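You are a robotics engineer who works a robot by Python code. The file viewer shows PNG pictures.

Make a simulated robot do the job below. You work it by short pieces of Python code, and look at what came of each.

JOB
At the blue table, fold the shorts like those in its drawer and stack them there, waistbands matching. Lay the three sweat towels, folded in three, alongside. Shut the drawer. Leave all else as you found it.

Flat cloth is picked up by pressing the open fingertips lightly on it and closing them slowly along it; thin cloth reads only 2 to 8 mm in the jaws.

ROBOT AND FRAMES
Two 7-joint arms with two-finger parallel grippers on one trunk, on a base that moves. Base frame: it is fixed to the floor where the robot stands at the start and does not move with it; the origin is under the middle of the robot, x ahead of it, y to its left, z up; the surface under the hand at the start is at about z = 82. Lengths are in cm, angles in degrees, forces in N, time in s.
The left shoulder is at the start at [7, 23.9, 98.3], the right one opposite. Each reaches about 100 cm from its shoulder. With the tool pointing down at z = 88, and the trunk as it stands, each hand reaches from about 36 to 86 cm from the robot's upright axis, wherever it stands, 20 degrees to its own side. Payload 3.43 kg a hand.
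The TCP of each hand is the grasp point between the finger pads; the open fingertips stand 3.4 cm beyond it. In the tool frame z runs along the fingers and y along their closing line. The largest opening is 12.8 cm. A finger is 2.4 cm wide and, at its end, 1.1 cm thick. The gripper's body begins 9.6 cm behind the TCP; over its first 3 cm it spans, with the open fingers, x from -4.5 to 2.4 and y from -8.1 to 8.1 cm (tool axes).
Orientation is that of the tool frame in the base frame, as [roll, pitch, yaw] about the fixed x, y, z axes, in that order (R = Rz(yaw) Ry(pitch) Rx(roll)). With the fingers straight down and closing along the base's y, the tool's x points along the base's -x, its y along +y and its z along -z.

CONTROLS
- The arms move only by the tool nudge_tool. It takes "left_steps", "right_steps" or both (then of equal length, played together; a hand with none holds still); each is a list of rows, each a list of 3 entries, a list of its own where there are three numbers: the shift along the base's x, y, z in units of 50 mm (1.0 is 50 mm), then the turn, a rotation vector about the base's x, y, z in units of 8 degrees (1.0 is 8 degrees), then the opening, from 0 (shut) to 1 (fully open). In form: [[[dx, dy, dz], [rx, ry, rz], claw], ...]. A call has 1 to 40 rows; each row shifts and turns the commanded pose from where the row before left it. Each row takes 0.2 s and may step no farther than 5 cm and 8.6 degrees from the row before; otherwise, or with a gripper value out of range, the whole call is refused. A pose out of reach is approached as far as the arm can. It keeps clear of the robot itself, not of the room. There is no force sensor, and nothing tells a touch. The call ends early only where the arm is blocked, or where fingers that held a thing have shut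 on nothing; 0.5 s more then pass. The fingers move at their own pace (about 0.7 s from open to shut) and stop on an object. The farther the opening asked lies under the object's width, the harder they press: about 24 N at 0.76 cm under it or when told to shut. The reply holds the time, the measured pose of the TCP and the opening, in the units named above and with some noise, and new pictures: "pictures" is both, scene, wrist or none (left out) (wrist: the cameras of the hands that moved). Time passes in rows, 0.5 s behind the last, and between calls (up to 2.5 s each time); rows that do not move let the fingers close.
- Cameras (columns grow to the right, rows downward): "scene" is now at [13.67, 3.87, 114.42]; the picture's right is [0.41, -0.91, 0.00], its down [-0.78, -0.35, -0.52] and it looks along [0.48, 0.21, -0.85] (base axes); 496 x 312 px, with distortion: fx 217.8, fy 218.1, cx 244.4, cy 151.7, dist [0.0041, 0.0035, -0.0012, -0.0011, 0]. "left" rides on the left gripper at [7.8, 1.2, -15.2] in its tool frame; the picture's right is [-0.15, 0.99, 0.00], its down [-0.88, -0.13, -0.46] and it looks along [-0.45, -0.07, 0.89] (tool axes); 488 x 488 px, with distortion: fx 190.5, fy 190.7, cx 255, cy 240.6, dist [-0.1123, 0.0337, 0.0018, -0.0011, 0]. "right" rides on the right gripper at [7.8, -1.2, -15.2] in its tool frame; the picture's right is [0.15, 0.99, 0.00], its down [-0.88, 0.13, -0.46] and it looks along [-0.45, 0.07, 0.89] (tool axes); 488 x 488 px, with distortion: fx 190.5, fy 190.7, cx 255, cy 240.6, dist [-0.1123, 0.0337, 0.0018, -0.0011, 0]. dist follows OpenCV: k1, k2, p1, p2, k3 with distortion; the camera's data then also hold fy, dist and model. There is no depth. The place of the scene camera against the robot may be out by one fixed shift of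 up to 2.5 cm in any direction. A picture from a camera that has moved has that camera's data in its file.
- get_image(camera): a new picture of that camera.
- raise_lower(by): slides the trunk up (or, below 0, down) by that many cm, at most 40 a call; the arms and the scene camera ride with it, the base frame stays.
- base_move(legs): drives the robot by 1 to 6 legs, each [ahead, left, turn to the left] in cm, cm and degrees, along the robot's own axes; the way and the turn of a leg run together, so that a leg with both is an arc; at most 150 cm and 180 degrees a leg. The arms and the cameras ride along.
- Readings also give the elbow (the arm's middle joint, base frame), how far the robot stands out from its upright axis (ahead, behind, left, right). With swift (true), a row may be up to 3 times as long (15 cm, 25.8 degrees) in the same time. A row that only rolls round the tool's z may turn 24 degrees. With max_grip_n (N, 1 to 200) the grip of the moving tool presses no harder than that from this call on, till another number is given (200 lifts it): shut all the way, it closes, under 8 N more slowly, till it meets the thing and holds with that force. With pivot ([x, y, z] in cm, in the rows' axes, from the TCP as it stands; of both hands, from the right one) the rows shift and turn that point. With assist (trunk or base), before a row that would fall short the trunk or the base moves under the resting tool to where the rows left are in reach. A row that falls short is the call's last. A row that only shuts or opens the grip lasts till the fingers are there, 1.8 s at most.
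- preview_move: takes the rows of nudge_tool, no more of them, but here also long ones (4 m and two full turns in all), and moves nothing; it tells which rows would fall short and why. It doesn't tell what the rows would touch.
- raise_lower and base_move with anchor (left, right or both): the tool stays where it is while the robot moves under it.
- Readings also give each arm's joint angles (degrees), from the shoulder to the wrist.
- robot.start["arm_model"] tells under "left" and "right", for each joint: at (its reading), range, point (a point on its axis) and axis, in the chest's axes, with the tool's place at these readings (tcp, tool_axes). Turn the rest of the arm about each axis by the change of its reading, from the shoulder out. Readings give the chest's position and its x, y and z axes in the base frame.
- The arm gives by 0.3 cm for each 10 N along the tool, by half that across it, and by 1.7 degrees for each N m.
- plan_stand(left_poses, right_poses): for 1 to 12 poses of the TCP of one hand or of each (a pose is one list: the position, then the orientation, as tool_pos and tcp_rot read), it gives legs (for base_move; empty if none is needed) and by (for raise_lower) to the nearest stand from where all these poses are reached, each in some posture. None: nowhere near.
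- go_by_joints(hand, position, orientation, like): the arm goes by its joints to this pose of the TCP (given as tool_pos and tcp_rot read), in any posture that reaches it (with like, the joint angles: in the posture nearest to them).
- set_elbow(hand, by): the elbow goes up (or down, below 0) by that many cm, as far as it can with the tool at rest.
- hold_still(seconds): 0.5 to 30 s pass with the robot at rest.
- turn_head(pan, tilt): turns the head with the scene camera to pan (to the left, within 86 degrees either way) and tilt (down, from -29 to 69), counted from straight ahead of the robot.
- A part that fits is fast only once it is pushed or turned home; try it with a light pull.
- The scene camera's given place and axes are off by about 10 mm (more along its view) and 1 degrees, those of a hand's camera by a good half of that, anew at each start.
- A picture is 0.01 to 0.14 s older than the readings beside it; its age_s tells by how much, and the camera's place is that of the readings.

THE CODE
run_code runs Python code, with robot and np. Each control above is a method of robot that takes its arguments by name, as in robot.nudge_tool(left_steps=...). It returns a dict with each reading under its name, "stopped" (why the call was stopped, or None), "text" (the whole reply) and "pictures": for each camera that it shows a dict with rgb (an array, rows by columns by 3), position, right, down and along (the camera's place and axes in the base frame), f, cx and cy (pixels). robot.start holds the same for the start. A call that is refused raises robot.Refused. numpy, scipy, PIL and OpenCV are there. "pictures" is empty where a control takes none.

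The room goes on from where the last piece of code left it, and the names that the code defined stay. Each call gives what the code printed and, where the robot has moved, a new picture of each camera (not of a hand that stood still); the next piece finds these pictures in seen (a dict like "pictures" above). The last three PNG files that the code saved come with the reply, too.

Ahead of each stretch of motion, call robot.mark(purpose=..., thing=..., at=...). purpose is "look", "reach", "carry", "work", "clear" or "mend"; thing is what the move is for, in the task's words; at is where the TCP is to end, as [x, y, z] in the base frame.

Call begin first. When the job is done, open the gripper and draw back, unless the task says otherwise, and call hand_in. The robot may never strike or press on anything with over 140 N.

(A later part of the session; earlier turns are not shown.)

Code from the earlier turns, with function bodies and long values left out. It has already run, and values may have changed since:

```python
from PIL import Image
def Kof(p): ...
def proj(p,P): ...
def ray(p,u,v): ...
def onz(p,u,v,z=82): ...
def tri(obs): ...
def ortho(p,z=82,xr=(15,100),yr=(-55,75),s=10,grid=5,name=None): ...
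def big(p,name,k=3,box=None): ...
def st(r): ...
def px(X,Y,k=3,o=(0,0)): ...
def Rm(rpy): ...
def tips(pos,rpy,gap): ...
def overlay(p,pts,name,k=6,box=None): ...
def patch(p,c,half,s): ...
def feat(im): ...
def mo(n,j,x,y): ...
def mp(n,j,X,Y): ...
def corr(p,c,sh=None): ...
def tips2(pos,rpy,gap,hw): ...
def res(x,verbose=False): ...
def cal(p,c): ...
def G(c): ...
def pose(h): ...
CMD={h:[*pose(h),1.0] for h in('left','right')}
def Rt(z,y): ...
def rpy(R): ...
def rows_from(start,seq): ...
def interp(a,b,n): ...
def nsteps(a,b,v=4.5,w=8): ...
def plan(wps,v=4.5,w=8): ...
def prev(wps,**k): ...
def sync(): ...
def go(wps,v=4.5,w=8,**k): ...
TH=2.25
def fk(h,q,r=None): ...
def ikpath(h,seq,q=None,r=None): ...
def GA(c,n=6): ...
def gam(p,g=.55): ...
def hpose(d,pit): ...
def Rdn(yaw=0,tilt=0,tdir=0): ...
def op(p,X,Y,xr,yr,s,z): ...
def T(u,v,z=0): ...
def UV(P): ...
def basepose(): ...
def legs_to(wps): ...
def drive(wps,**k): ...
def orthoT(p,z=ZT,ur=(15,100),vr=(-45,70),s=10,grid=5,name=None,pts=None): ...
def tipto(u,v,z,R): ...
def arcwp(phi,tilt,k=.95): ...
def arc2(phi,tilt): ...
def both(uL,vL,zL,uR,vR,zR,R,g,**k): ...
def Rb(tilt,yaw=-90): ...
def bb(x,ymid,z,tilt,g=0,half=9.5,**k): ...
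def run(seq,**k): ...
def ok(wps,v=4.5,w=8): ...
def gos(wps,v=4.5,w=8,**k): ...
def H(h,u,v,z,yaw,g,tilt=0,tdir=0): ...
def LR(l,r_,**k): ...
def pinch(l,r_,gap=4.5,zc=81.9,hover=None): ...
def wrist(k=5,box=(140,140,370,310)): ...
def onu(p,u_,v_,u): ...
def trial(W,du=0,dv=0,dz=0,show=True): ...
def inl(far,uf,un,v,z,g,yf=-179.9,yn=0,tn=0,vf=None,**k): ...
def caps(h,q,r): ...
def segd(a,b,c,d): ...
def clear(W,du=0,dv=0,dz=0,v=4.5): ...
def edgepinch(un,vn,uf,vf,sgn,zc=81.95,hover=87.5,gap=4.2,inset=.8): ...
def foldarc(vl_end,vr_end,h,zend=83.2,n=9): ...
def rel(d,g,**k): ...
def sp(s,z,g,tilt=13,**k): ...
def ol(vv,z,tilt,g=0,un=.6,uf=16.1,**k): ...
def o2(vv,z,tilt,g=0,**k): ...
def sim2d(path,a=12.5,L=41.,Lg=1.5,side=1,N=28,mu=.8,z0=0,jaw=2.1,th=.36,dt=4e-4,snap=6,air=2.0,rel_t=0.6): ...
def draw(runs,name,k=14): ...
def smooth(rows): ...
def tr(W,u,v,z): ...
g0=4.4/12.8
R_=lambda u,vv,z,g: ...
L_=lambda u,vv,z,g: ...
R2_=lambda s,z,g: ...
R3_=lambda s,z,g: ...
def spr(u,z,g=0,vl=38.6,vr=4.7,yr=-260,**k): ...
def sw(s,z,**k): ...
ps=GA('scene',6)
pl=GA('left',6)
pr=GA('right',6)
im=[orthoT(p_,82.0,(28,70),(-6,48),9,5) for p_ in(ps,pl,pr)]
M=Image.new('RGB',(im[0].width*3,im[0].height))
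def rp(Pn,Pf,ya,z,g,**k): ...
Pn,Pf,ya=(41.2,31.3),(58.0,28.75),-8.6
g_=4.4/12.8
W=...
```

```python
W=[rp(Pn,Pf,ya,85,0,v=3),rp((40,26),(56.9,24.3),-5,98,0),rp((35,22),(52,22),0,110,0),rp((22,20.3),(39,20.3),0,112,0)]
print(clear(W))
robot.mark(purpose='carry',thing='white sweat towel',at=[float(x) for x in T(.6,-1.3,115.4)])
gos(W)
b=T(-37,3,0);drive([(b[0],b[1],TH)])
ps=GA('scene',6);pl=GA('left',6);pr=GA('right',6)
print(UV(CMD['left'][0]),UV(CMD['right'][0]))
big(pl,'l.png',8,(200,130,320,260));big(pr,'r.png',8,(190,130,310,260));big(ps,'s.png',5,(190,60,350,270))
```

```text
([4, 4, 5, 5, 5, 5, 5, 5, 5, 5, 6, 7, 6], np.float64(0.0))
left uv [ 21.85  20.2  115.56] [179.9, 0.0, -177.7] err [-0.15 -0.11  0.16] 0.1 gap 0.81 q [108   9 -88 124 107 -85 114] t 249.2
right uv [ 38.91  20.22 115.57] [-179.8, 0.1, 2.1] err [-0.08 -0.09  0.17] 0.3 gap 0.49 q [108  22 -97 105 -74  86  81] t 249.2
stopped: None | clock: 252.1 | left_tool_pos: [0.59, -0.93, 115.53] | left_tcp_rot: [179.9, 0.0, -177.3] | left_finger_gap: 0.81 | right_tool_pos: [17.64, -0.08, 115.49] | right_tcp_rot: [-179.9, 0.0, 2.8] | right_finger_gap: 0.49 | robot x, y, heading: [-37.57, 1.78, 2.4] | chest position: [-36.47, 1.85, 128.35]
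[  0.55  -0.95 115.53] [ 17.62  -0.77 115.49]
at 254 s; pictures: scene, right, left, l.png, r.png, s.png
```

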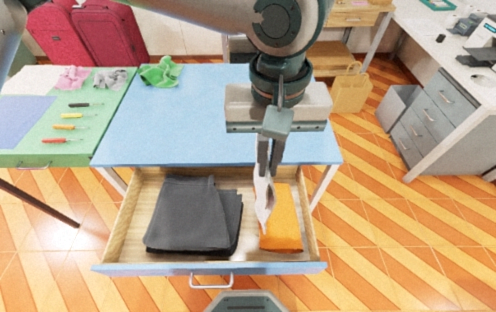

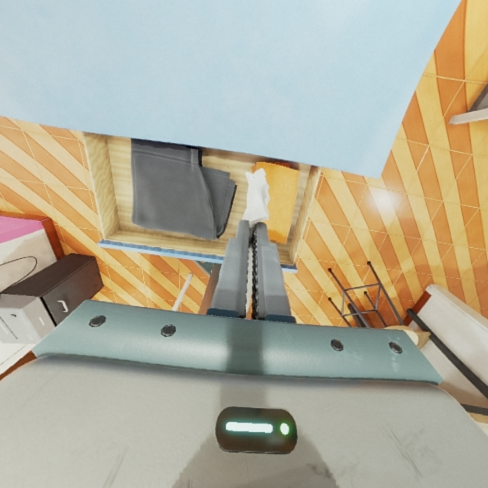

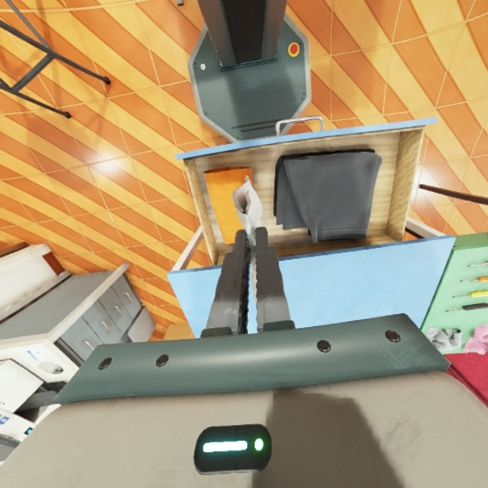

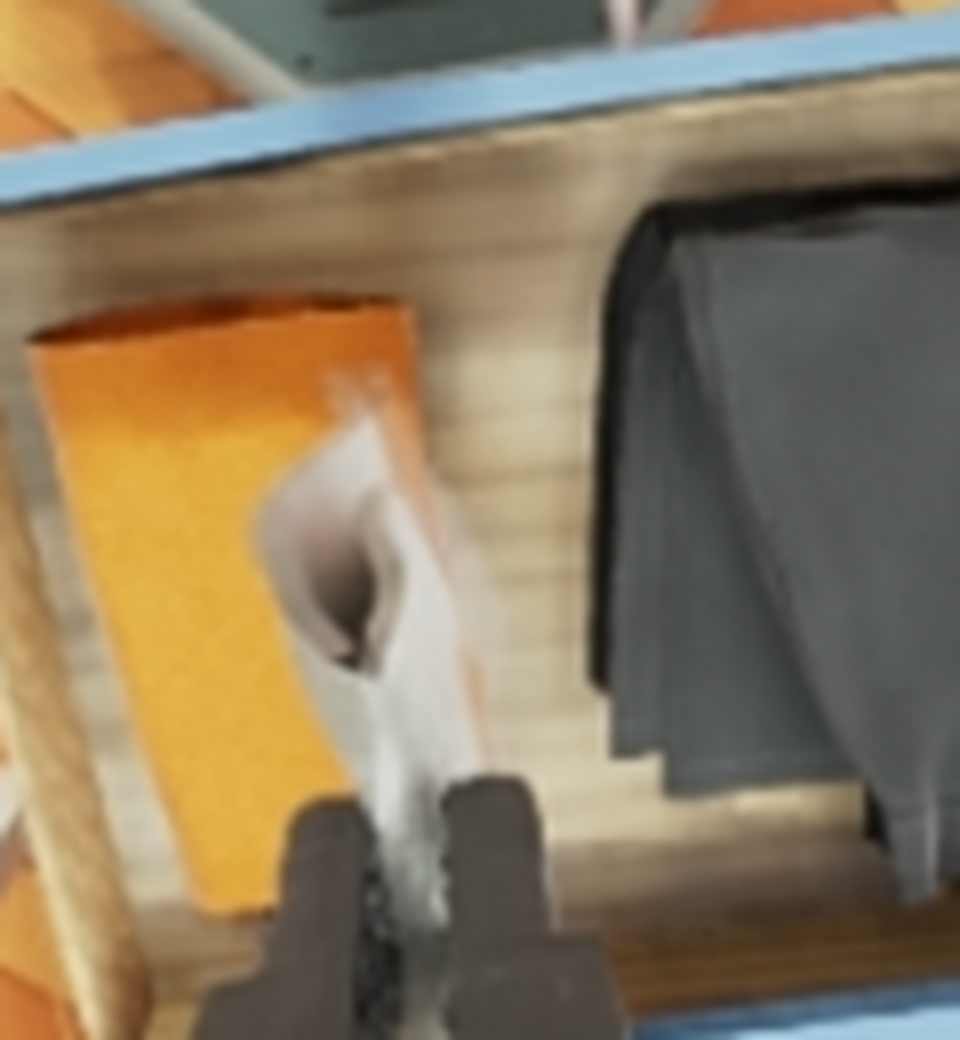

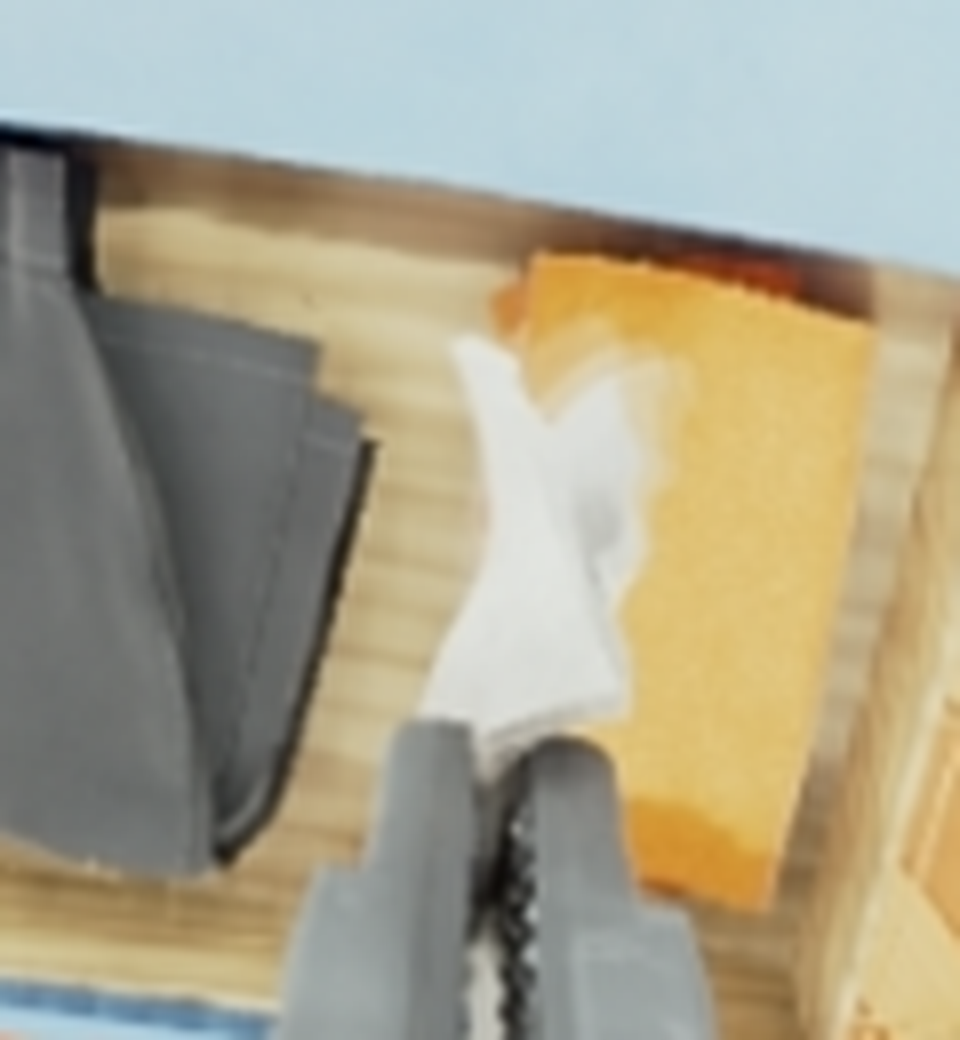

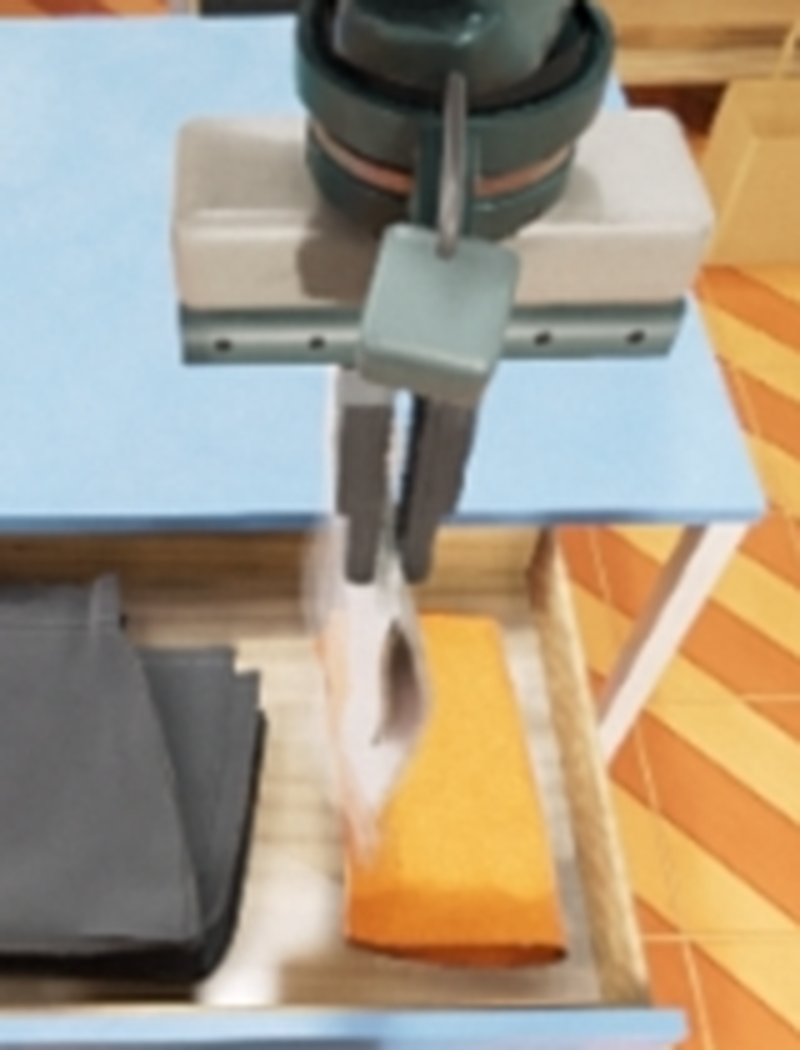

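```python
ps=GA('scene',3);pl=GA('left',3);pr=GA('right',3)
big(pl,'l.png',12,(215,165,285,240));big(pr,'r.png',12,(225,155,295,235));big(ps,'s.png',12,(240,155,300,245))
print(UV(ps['position']),UV(pl['position']),UV(pr['position']))
```

```text
[-21.43   2.88 146.2 ] [ -8.05   0.38 129.78] [2.5440e+01 4.0000e-02 1.2976e+02]
at 258 s; pictures: l.png, r.png, s.png
```

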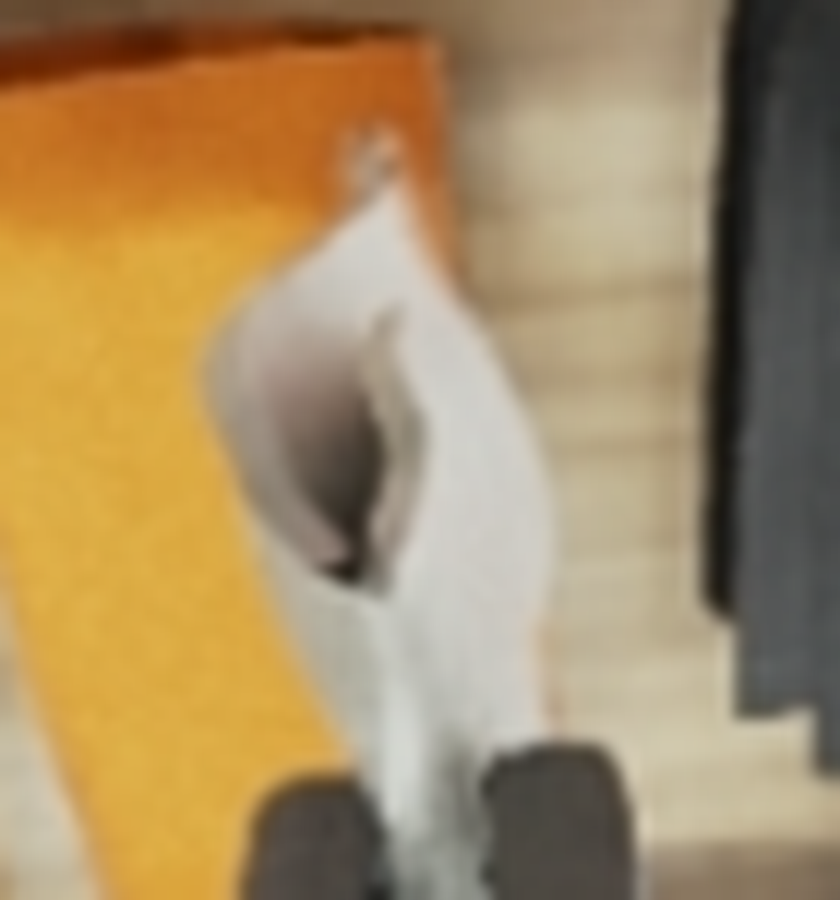

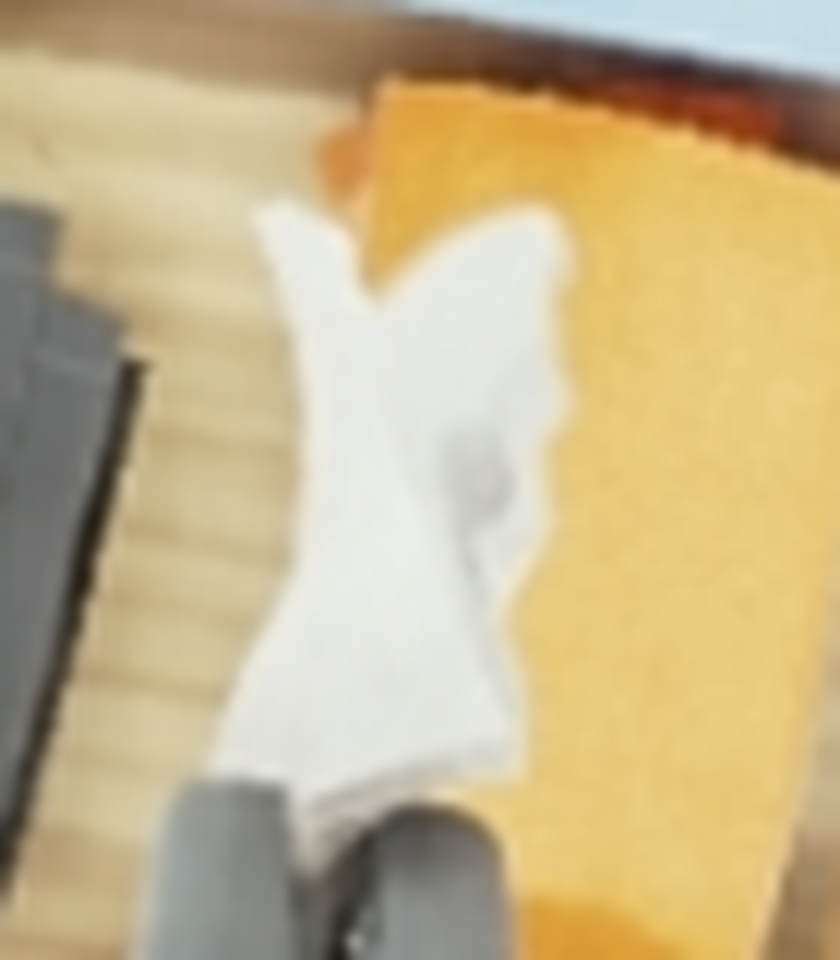

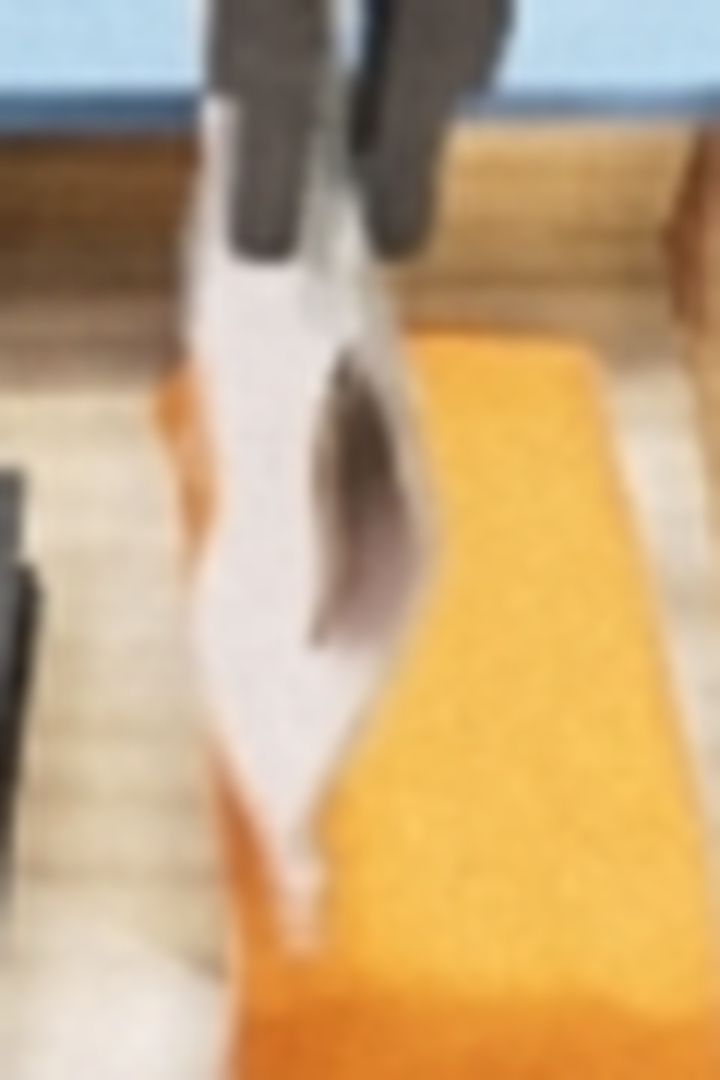

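```python
X,e=tri([(pl,246,175.3),(ps,264.7,233.8)]);print(UV(X),e)
X,e=tri([(pl,247.5,190.5),(ps,266.3,208)]);print('flap',UV(X),e)
for z in(84,85,86): print(z,UV(onz(pl,246,175.3,z)),UV(onz(ps,264.7,233.8,z)),UV(onz(pr,269.5,171.8,z)),UV(onz(pr,246.5,171.6,z)))
print(UV(onz(pr,246.5,171.6,102)),UV(onz(pr,269.5,171.8,102)))
```

```text
[-2.14 -2.41 83.49] [array([-0.5, -0. ]), array([-0.4, -0. ])]
flap [ -2.28  -1.52 101.65] [array([-1., -0.]), array([-0.7, -0.1])]
84 [-2.19 -2.26 84.  ] [-2.32 -2.48 84.  ] [20.39 -4.25 84.  ] [19.6  1.  84. ]
85 [-2.32 -2.2  85.  ] [-2.63 -2.4  85.  ] [20.49 -4.16 85.  ] [19.73  0.98 85.  ]
86 [-2.45 -2.15 86.  ] [-2.93 -2.31 86.  ] [20.61 -4.07 86.  ] [19.85  0.95 86.  ]
[ 21.9    0.62 102.  ] [ 22.38  -2.57 102.  ]
at 258 s; pictures: none, as the robot has not moved
```

```python
z0=70.8
def o3(vv,h,tilt=0,g=0,**k): return ol(vv,z0+h,tilt,g,.55,17.65,**k)
W=[o3(-.6,33),o3(-.6,30.6),o3(-.8,29.5),o3(-3.2,28.6),o3(-6.2,27),o3(-8.8,24.3),o3(-11.2,21.2),o3(-13.1,18),o3(-14,15.3)]
print(clear(W))
robot.mark(purpose='work',thing='white sweat towel',at=[float(x) for x in W[-1]['left'][0]])
gos(W)
ps=GA('scene',3);pl=GA('left',3);pr=GA('right',3)
big(pl,'l.png',8,(200,150,330,290));big(pr,'r.png',8,(180,140,310,280));big(ps,'s.png',10,(240,165,330,265))
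```

```text
([6, 6, 6, 6, 5, 5, 5, 6, 6, 6], np.float64(0.0))
left uv [  0.61 -13.96  89.5 ] [179.8, 0.0, -177.8] err [0.06 0.04 0.  ] 0.2 gap 0.81 q [  85  -10 -109  103   80  -74  116] t 261.6
right uv [ 17.73 -14.01  89.44] [-179.9, 0.2, 2.2] err [ 0.08 -0.   -0.06] 0.3 gap 0.49 q [  89   36 -113  110  -99   68   76] t 261.6
at 262 s; pictures: scene, right, left, l.png, r.png, s.png
```

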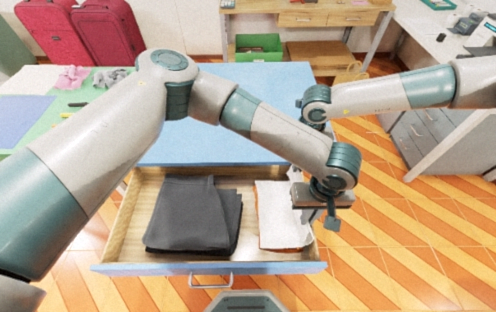

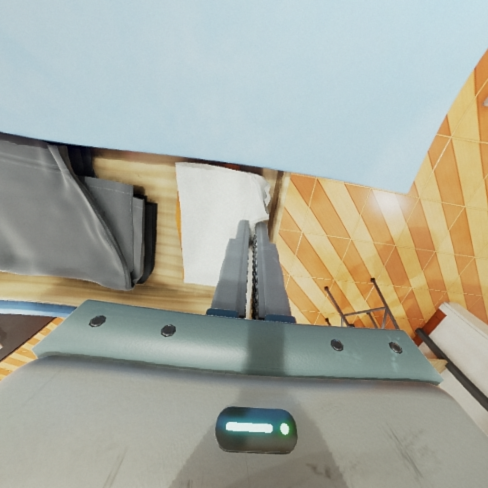

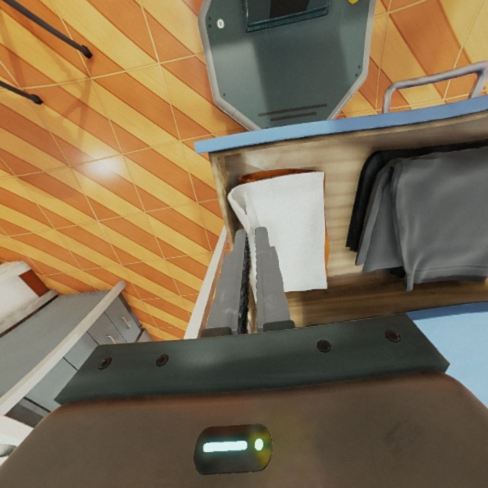

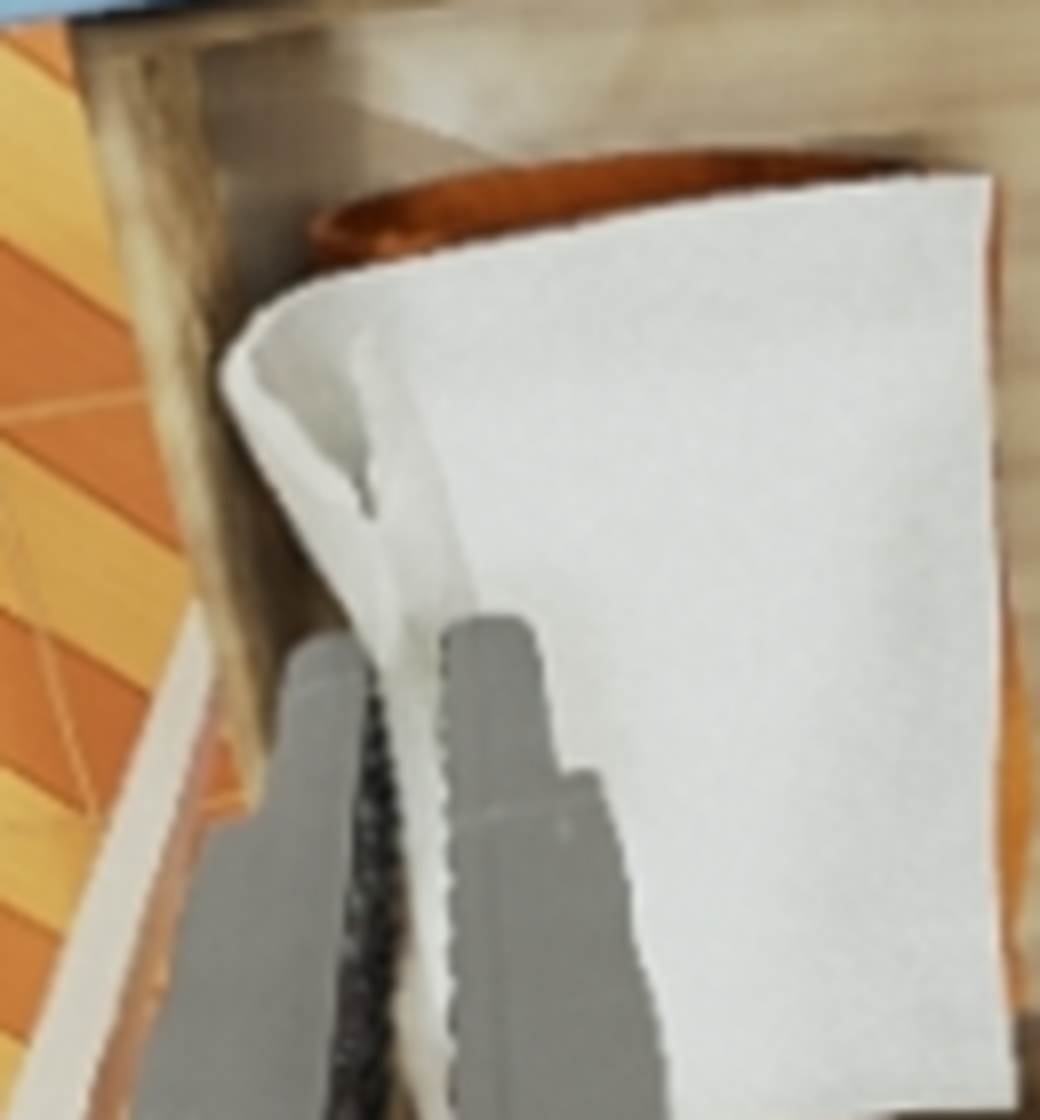

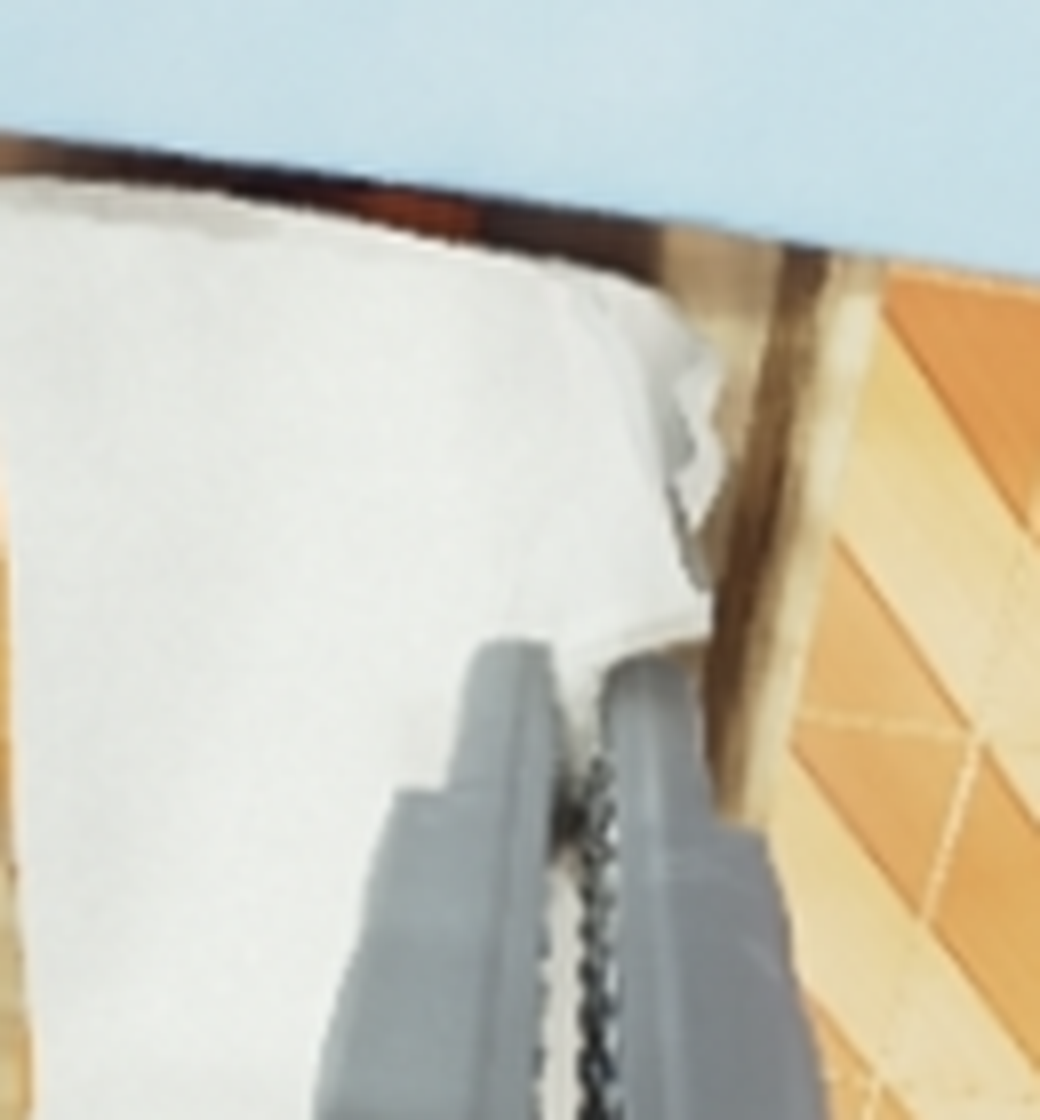

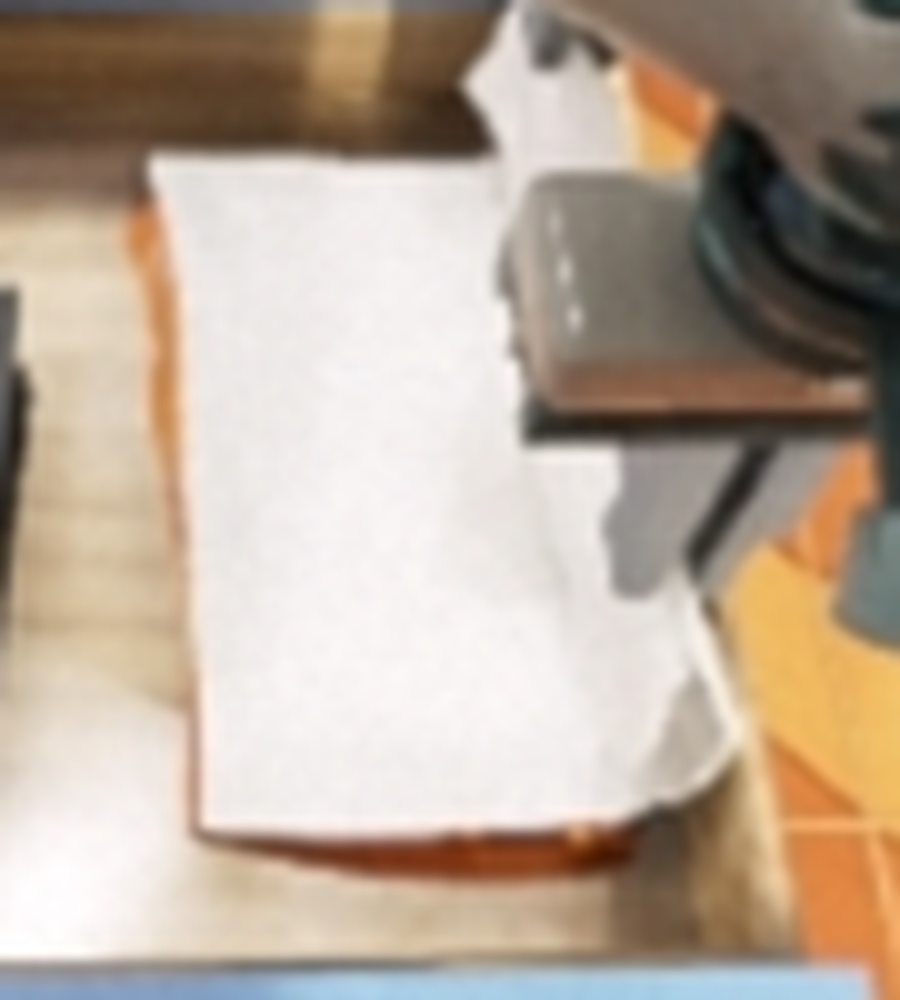

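```python
W=[o3(-13.4,13.1,3),o3(-11.4,10.5,9),o3(-8.8,7.7,15),o3(-6.2,5.1,20),o3(-4.2,3.2,24),o3(-3.0,2.1,25)]
print(clear(W))
robot.mark(purpose='work',thing='white sweat towel',at=[float(x) for x in W[-1]['left'][0]])
gos(W)
ps=GA('scene',3);pl=GA('left',3);pr=GA('right',3)
big(pl,'l.png',7,(140,170,300,310));big(pr,'r.png',7,(210,160,370,300));big(ps,'s.png',10,(240,165,330,265))
```

```text
([6, 6, 6, 6, 7, 7], np.float64(0.0))
left uv [ 0.59 -1.47 75.96] [-155.1, 0.1, -177.8] err [ 0.04  0.09 -0.02] 0.1 gap 0.81 q [  68   19 -119  115   42  -47  115] t 264.5
right uv [17.7  -1.6  75.92] [154.9, 0.0, 2.3] err [ 0.05 -0.03 -0.06] 0.1 gap 0.49 q [  76    2 -120   79 -103   83   85] t 264.5
at 265 s; pictures: scene, right, left, l.png, r.png, s.png
```

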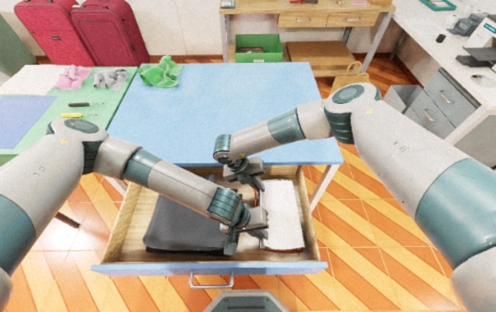

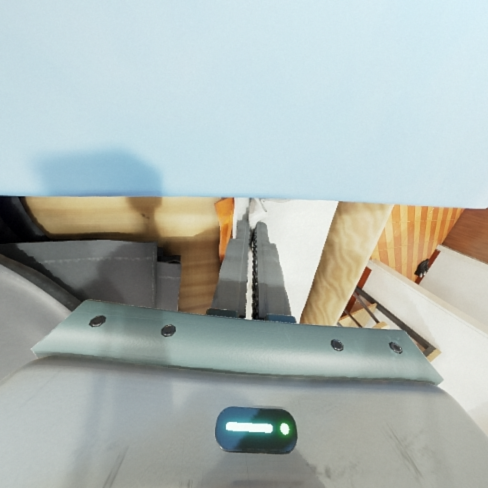

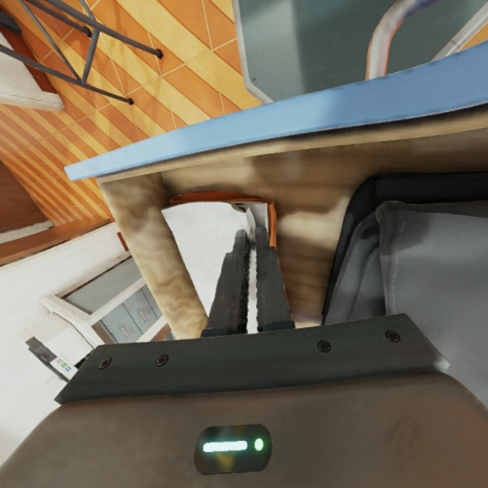

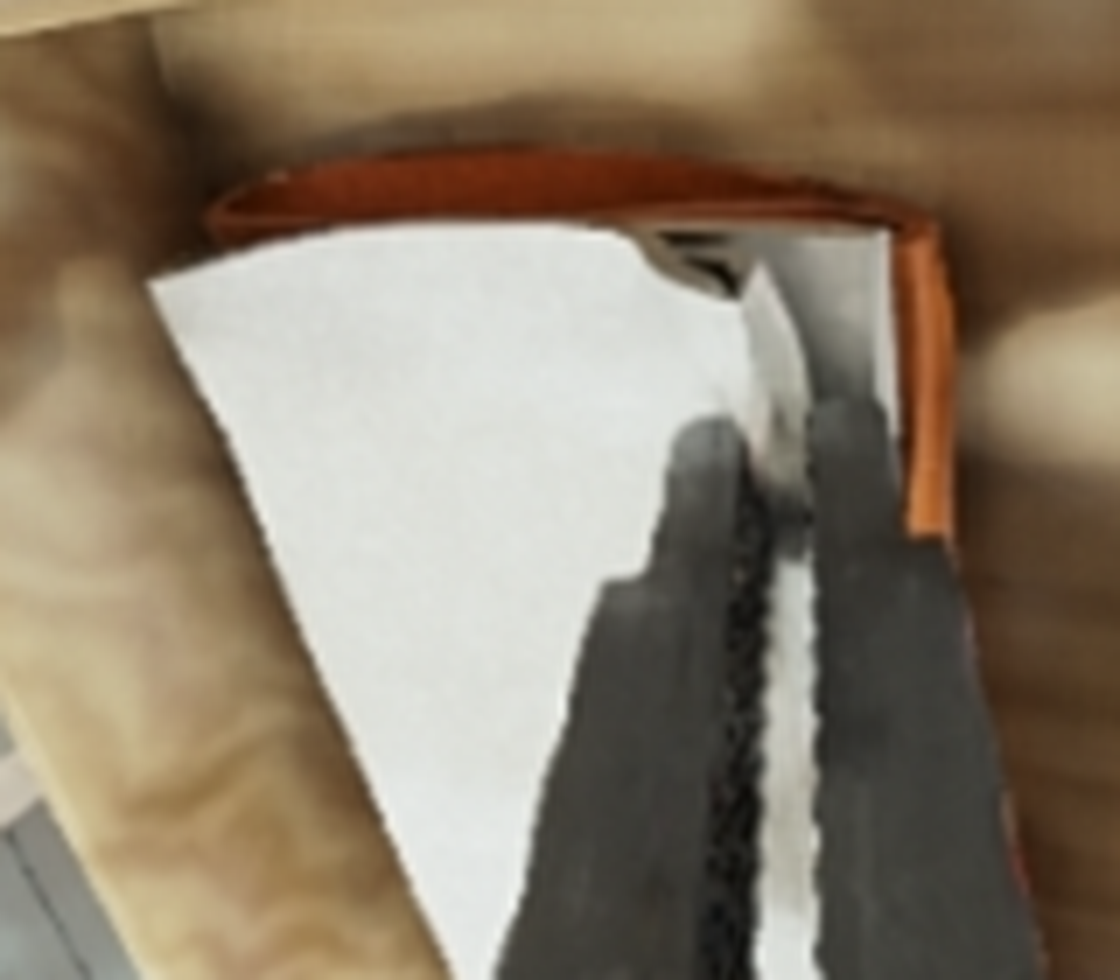

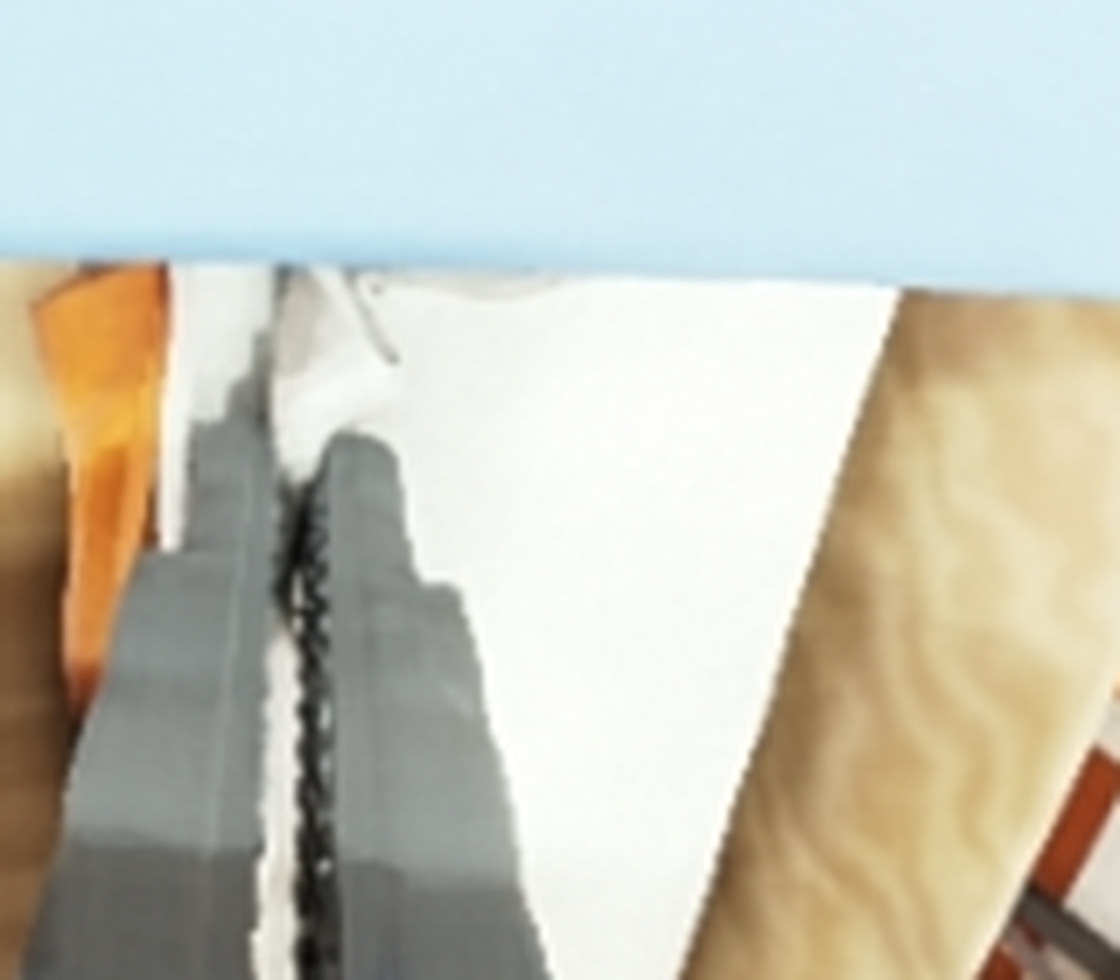

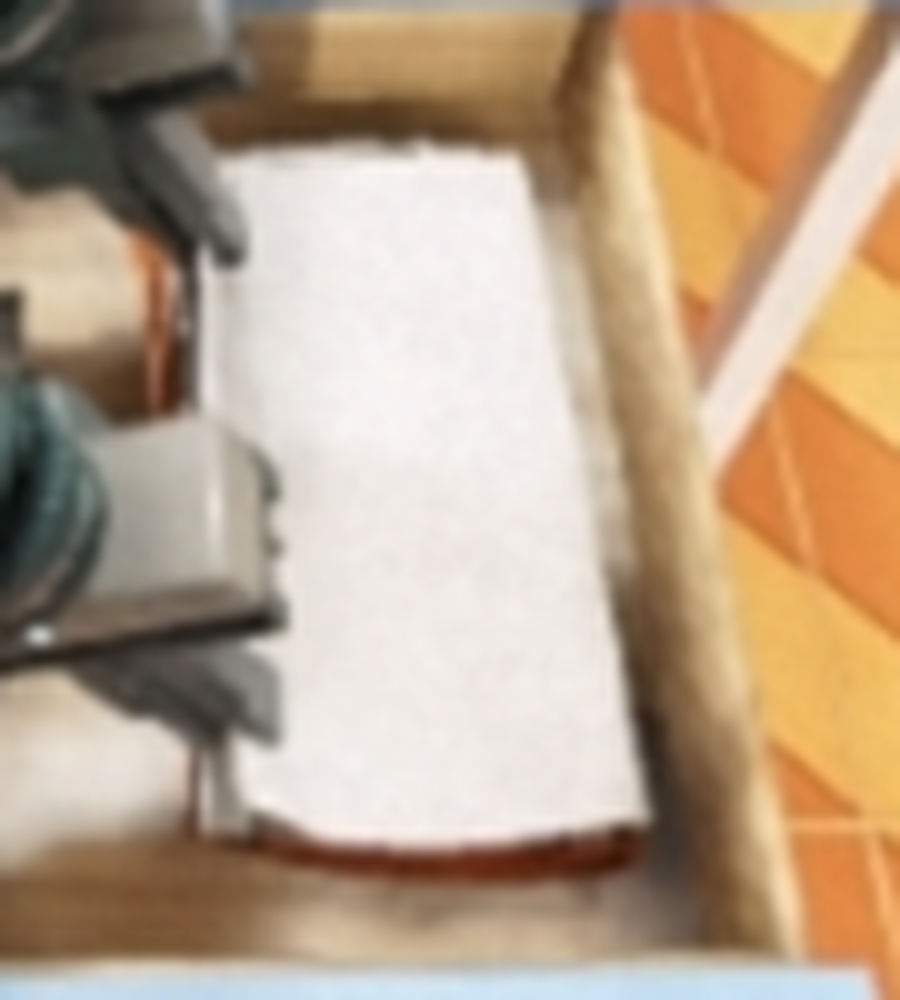

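```python
g3=3.2/12.8
W=[o3(-2.7,1.7,25),o3(-1.6,2.4,25,g3,n=2),o3(-.6,4.5,22,g3),o3(-1,9,10,g3,v=3.5)]
print(clear(W))
robot.mark(purpose='clear',thing='white sweat towel',at=[float(x) for x in W[-1]['left'][0]])
gos(W)
ps=GA('scene',3);pl=GA('left',4);pr=GA('right',4)
a=orthoT(pl,72,(-10,27),(-20,8),18,2);b=orthoT(pr,72,(-10,27),(-20,8),18,2)
M=Image.new('RGB',(a.width*2,a.height));M.paste(a,(0,0));M.paste(b,(a.width,0));M.save('o.png')
wrist(6,(160,150,340,330));big(ps,'s.png',10,(130,45,190,100))
```

```text
([7, 7, 7, 7, 6, 6], np.float64(0.0))
left uv [ 0.62 -0.26 83.15] [-169.8, -0.1, -177.6] err [0.06 0.15 0.  ] 0.3 gap 3.2 q [  80   12 -118  121   59  -62  119] t 266.4
right uv [17.75 -0.45 83.1 ] [170.1, 0.0, 2.5] err [ 0.1  -0.03 -0.05] 0.2 gap 3.2 q [  81   12 -113   94 -102   76   86] t 266.4
at 266 s; pictures: scene, right, left, o.png, w.png, s.png
```

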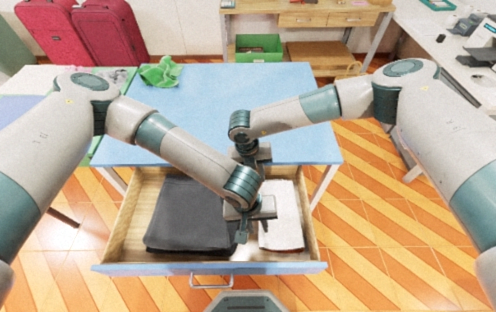

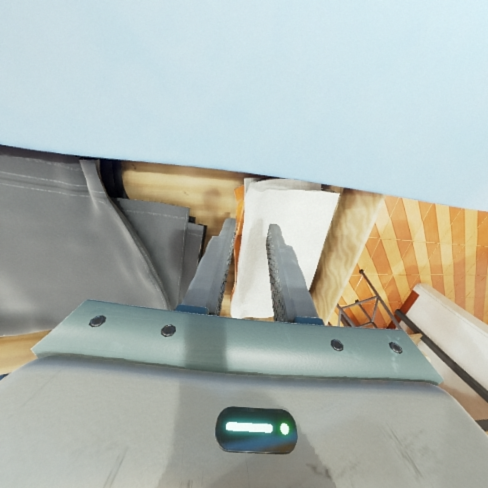

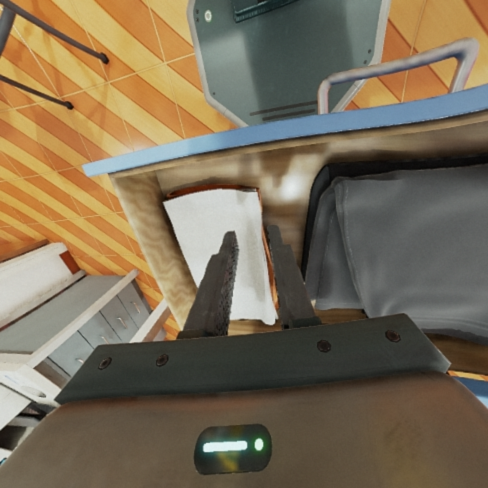

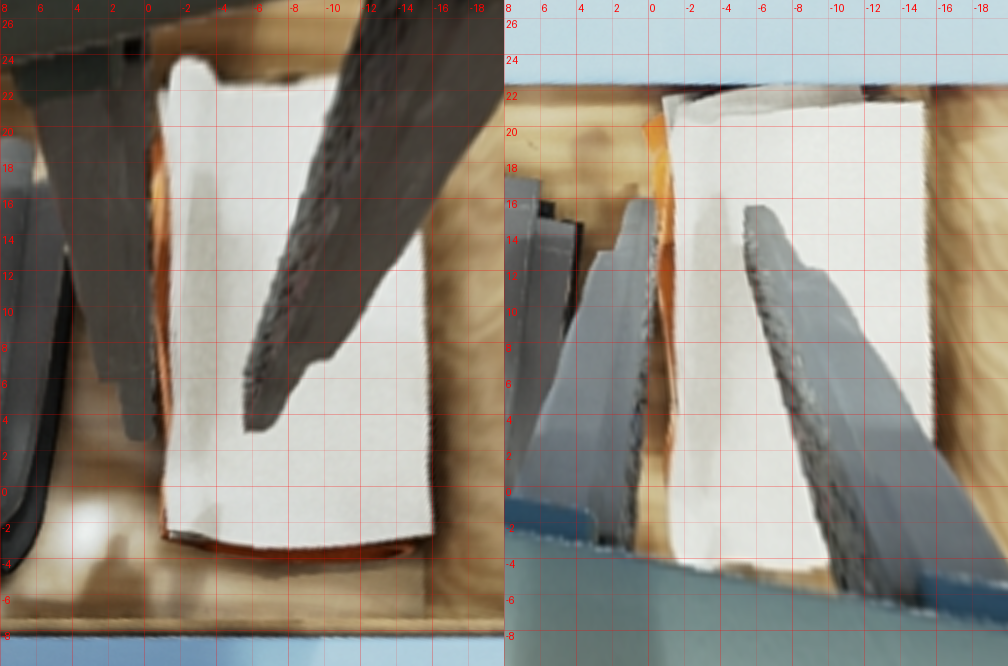

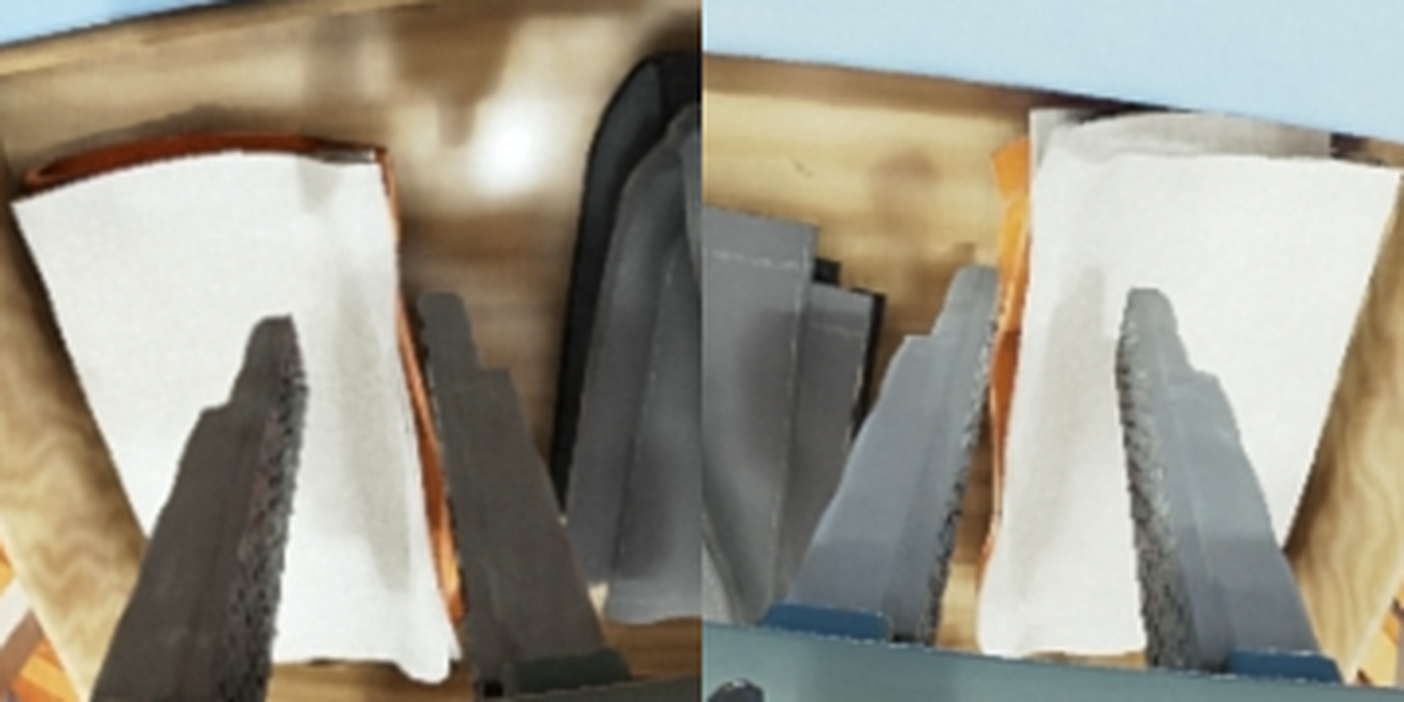

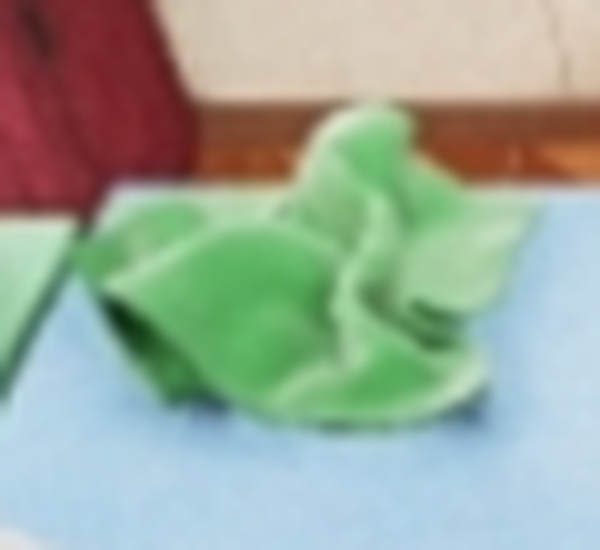

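```python
for tl in(15,25):
  Wa=[LR((62,53,97,0,g0,tl,0),(62,31,97,-179.9,g0,tl,0)),LR((73,53,82,0,g0,tl,0),(73,33,82,-179.9,g0,tl,0))]
  for s_ in[(-10,42,128),(-8,42,128),(-10,42,120)]: print(tl,s_,tr(Wa,*s_))
pg=GA('left',2)
a=orthoT(pg,0,(-75,5),(-40,40),8,5,'o.png')
```

```text
15 (-10, 42, 128) ok
15 (-8, 42, 128) ok
15 (-10, 42, 120) ok
25 (-10, 42, 128) ok
25 (-8, 42, 128) ok
25 (-10, 42, 120) ok
at 266 s; pictures: scene, o.png
```

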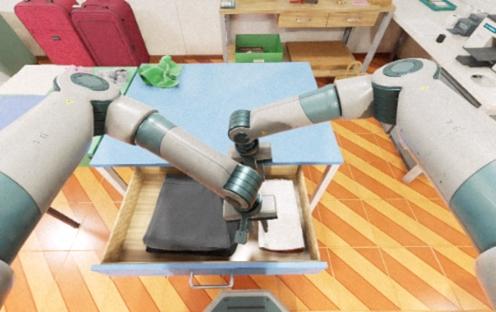

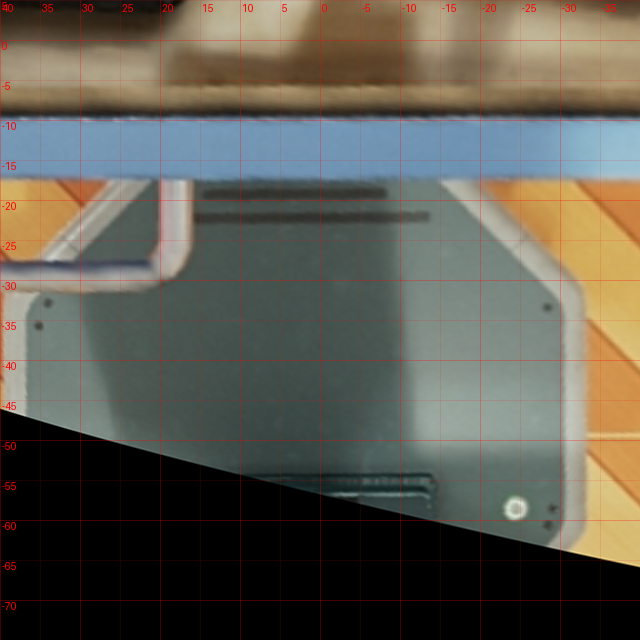

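```python
Wt=[LR((1.5,3,88,0,g0),(17.5,-2,88,-179.9,g0)),LR((12,15,95,0,g0,6,0),(25,-6,95,-179.9,g0,6,0)),LR((34.5,15,99,0,g0,15,0),(34.5,-7.5,99,-179.9,g0,15,0))]
c=clear(Wt);print(c)
assert min(c[0])>=3
robot.mark(purpose='reach',thing='green sweat towel',at=[float(x) for x in T(61,54,102)])
gos(Wt)
b=T(-10.5,42,0);drive([(b[0],b[1],TH)])
ps=GA('scene',6);pl=GA('left',6);pr=GA('right',6)
im=[orthoT(p_,82.2,(62,95),(28,63),13,5) for p_ in(ps,pl,pr)]
M=Image.new('RGB',(im[0].width*3,im[0].height));[M.paste(x,(i*im[0].width,0)) for i,x in enumerate(im)];M.save('o.png')
```

```text
([6, 6, 5, 5, 7, 9, 8, 7, 6, 6, 7], np.float64(0.0))
left uv [ 33.72  15.1  102.27] [-180.0, 14.9, -177.9] err [ 0.09  0.1  -0.01] 0.2 gap 4.42 q [ 102   24 -113   92   86  -66   68] t 269.2
right uv [ 33.71  -7.59 102.25] [180.0, -15.0, 2.5] err [ 0.09 -0.09 -0.03] 0.2 gap 4.42 q [  96   26 -104   92  -99   72   68] t 269.2
stopped: None | clock: 272.7 | left_tool_pos: [58.54, 55.8, 102.27] | left_tcp_rot: [-180.0, 15.1, -178.1] | left_finger_gap: 4.42 | right_tool_pos: [59.34, 33.15, 102.25] | right_tcp_rot: [-180.0, -15.1, 2.2] | right_finger_gap: 4.42 | robot x, y, heading: [-11.93, 41.46, 2.0] | chest position: [-11.08, 41.6, 128.35]
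at 273 s; pictures: scene, right, left, o.png
```

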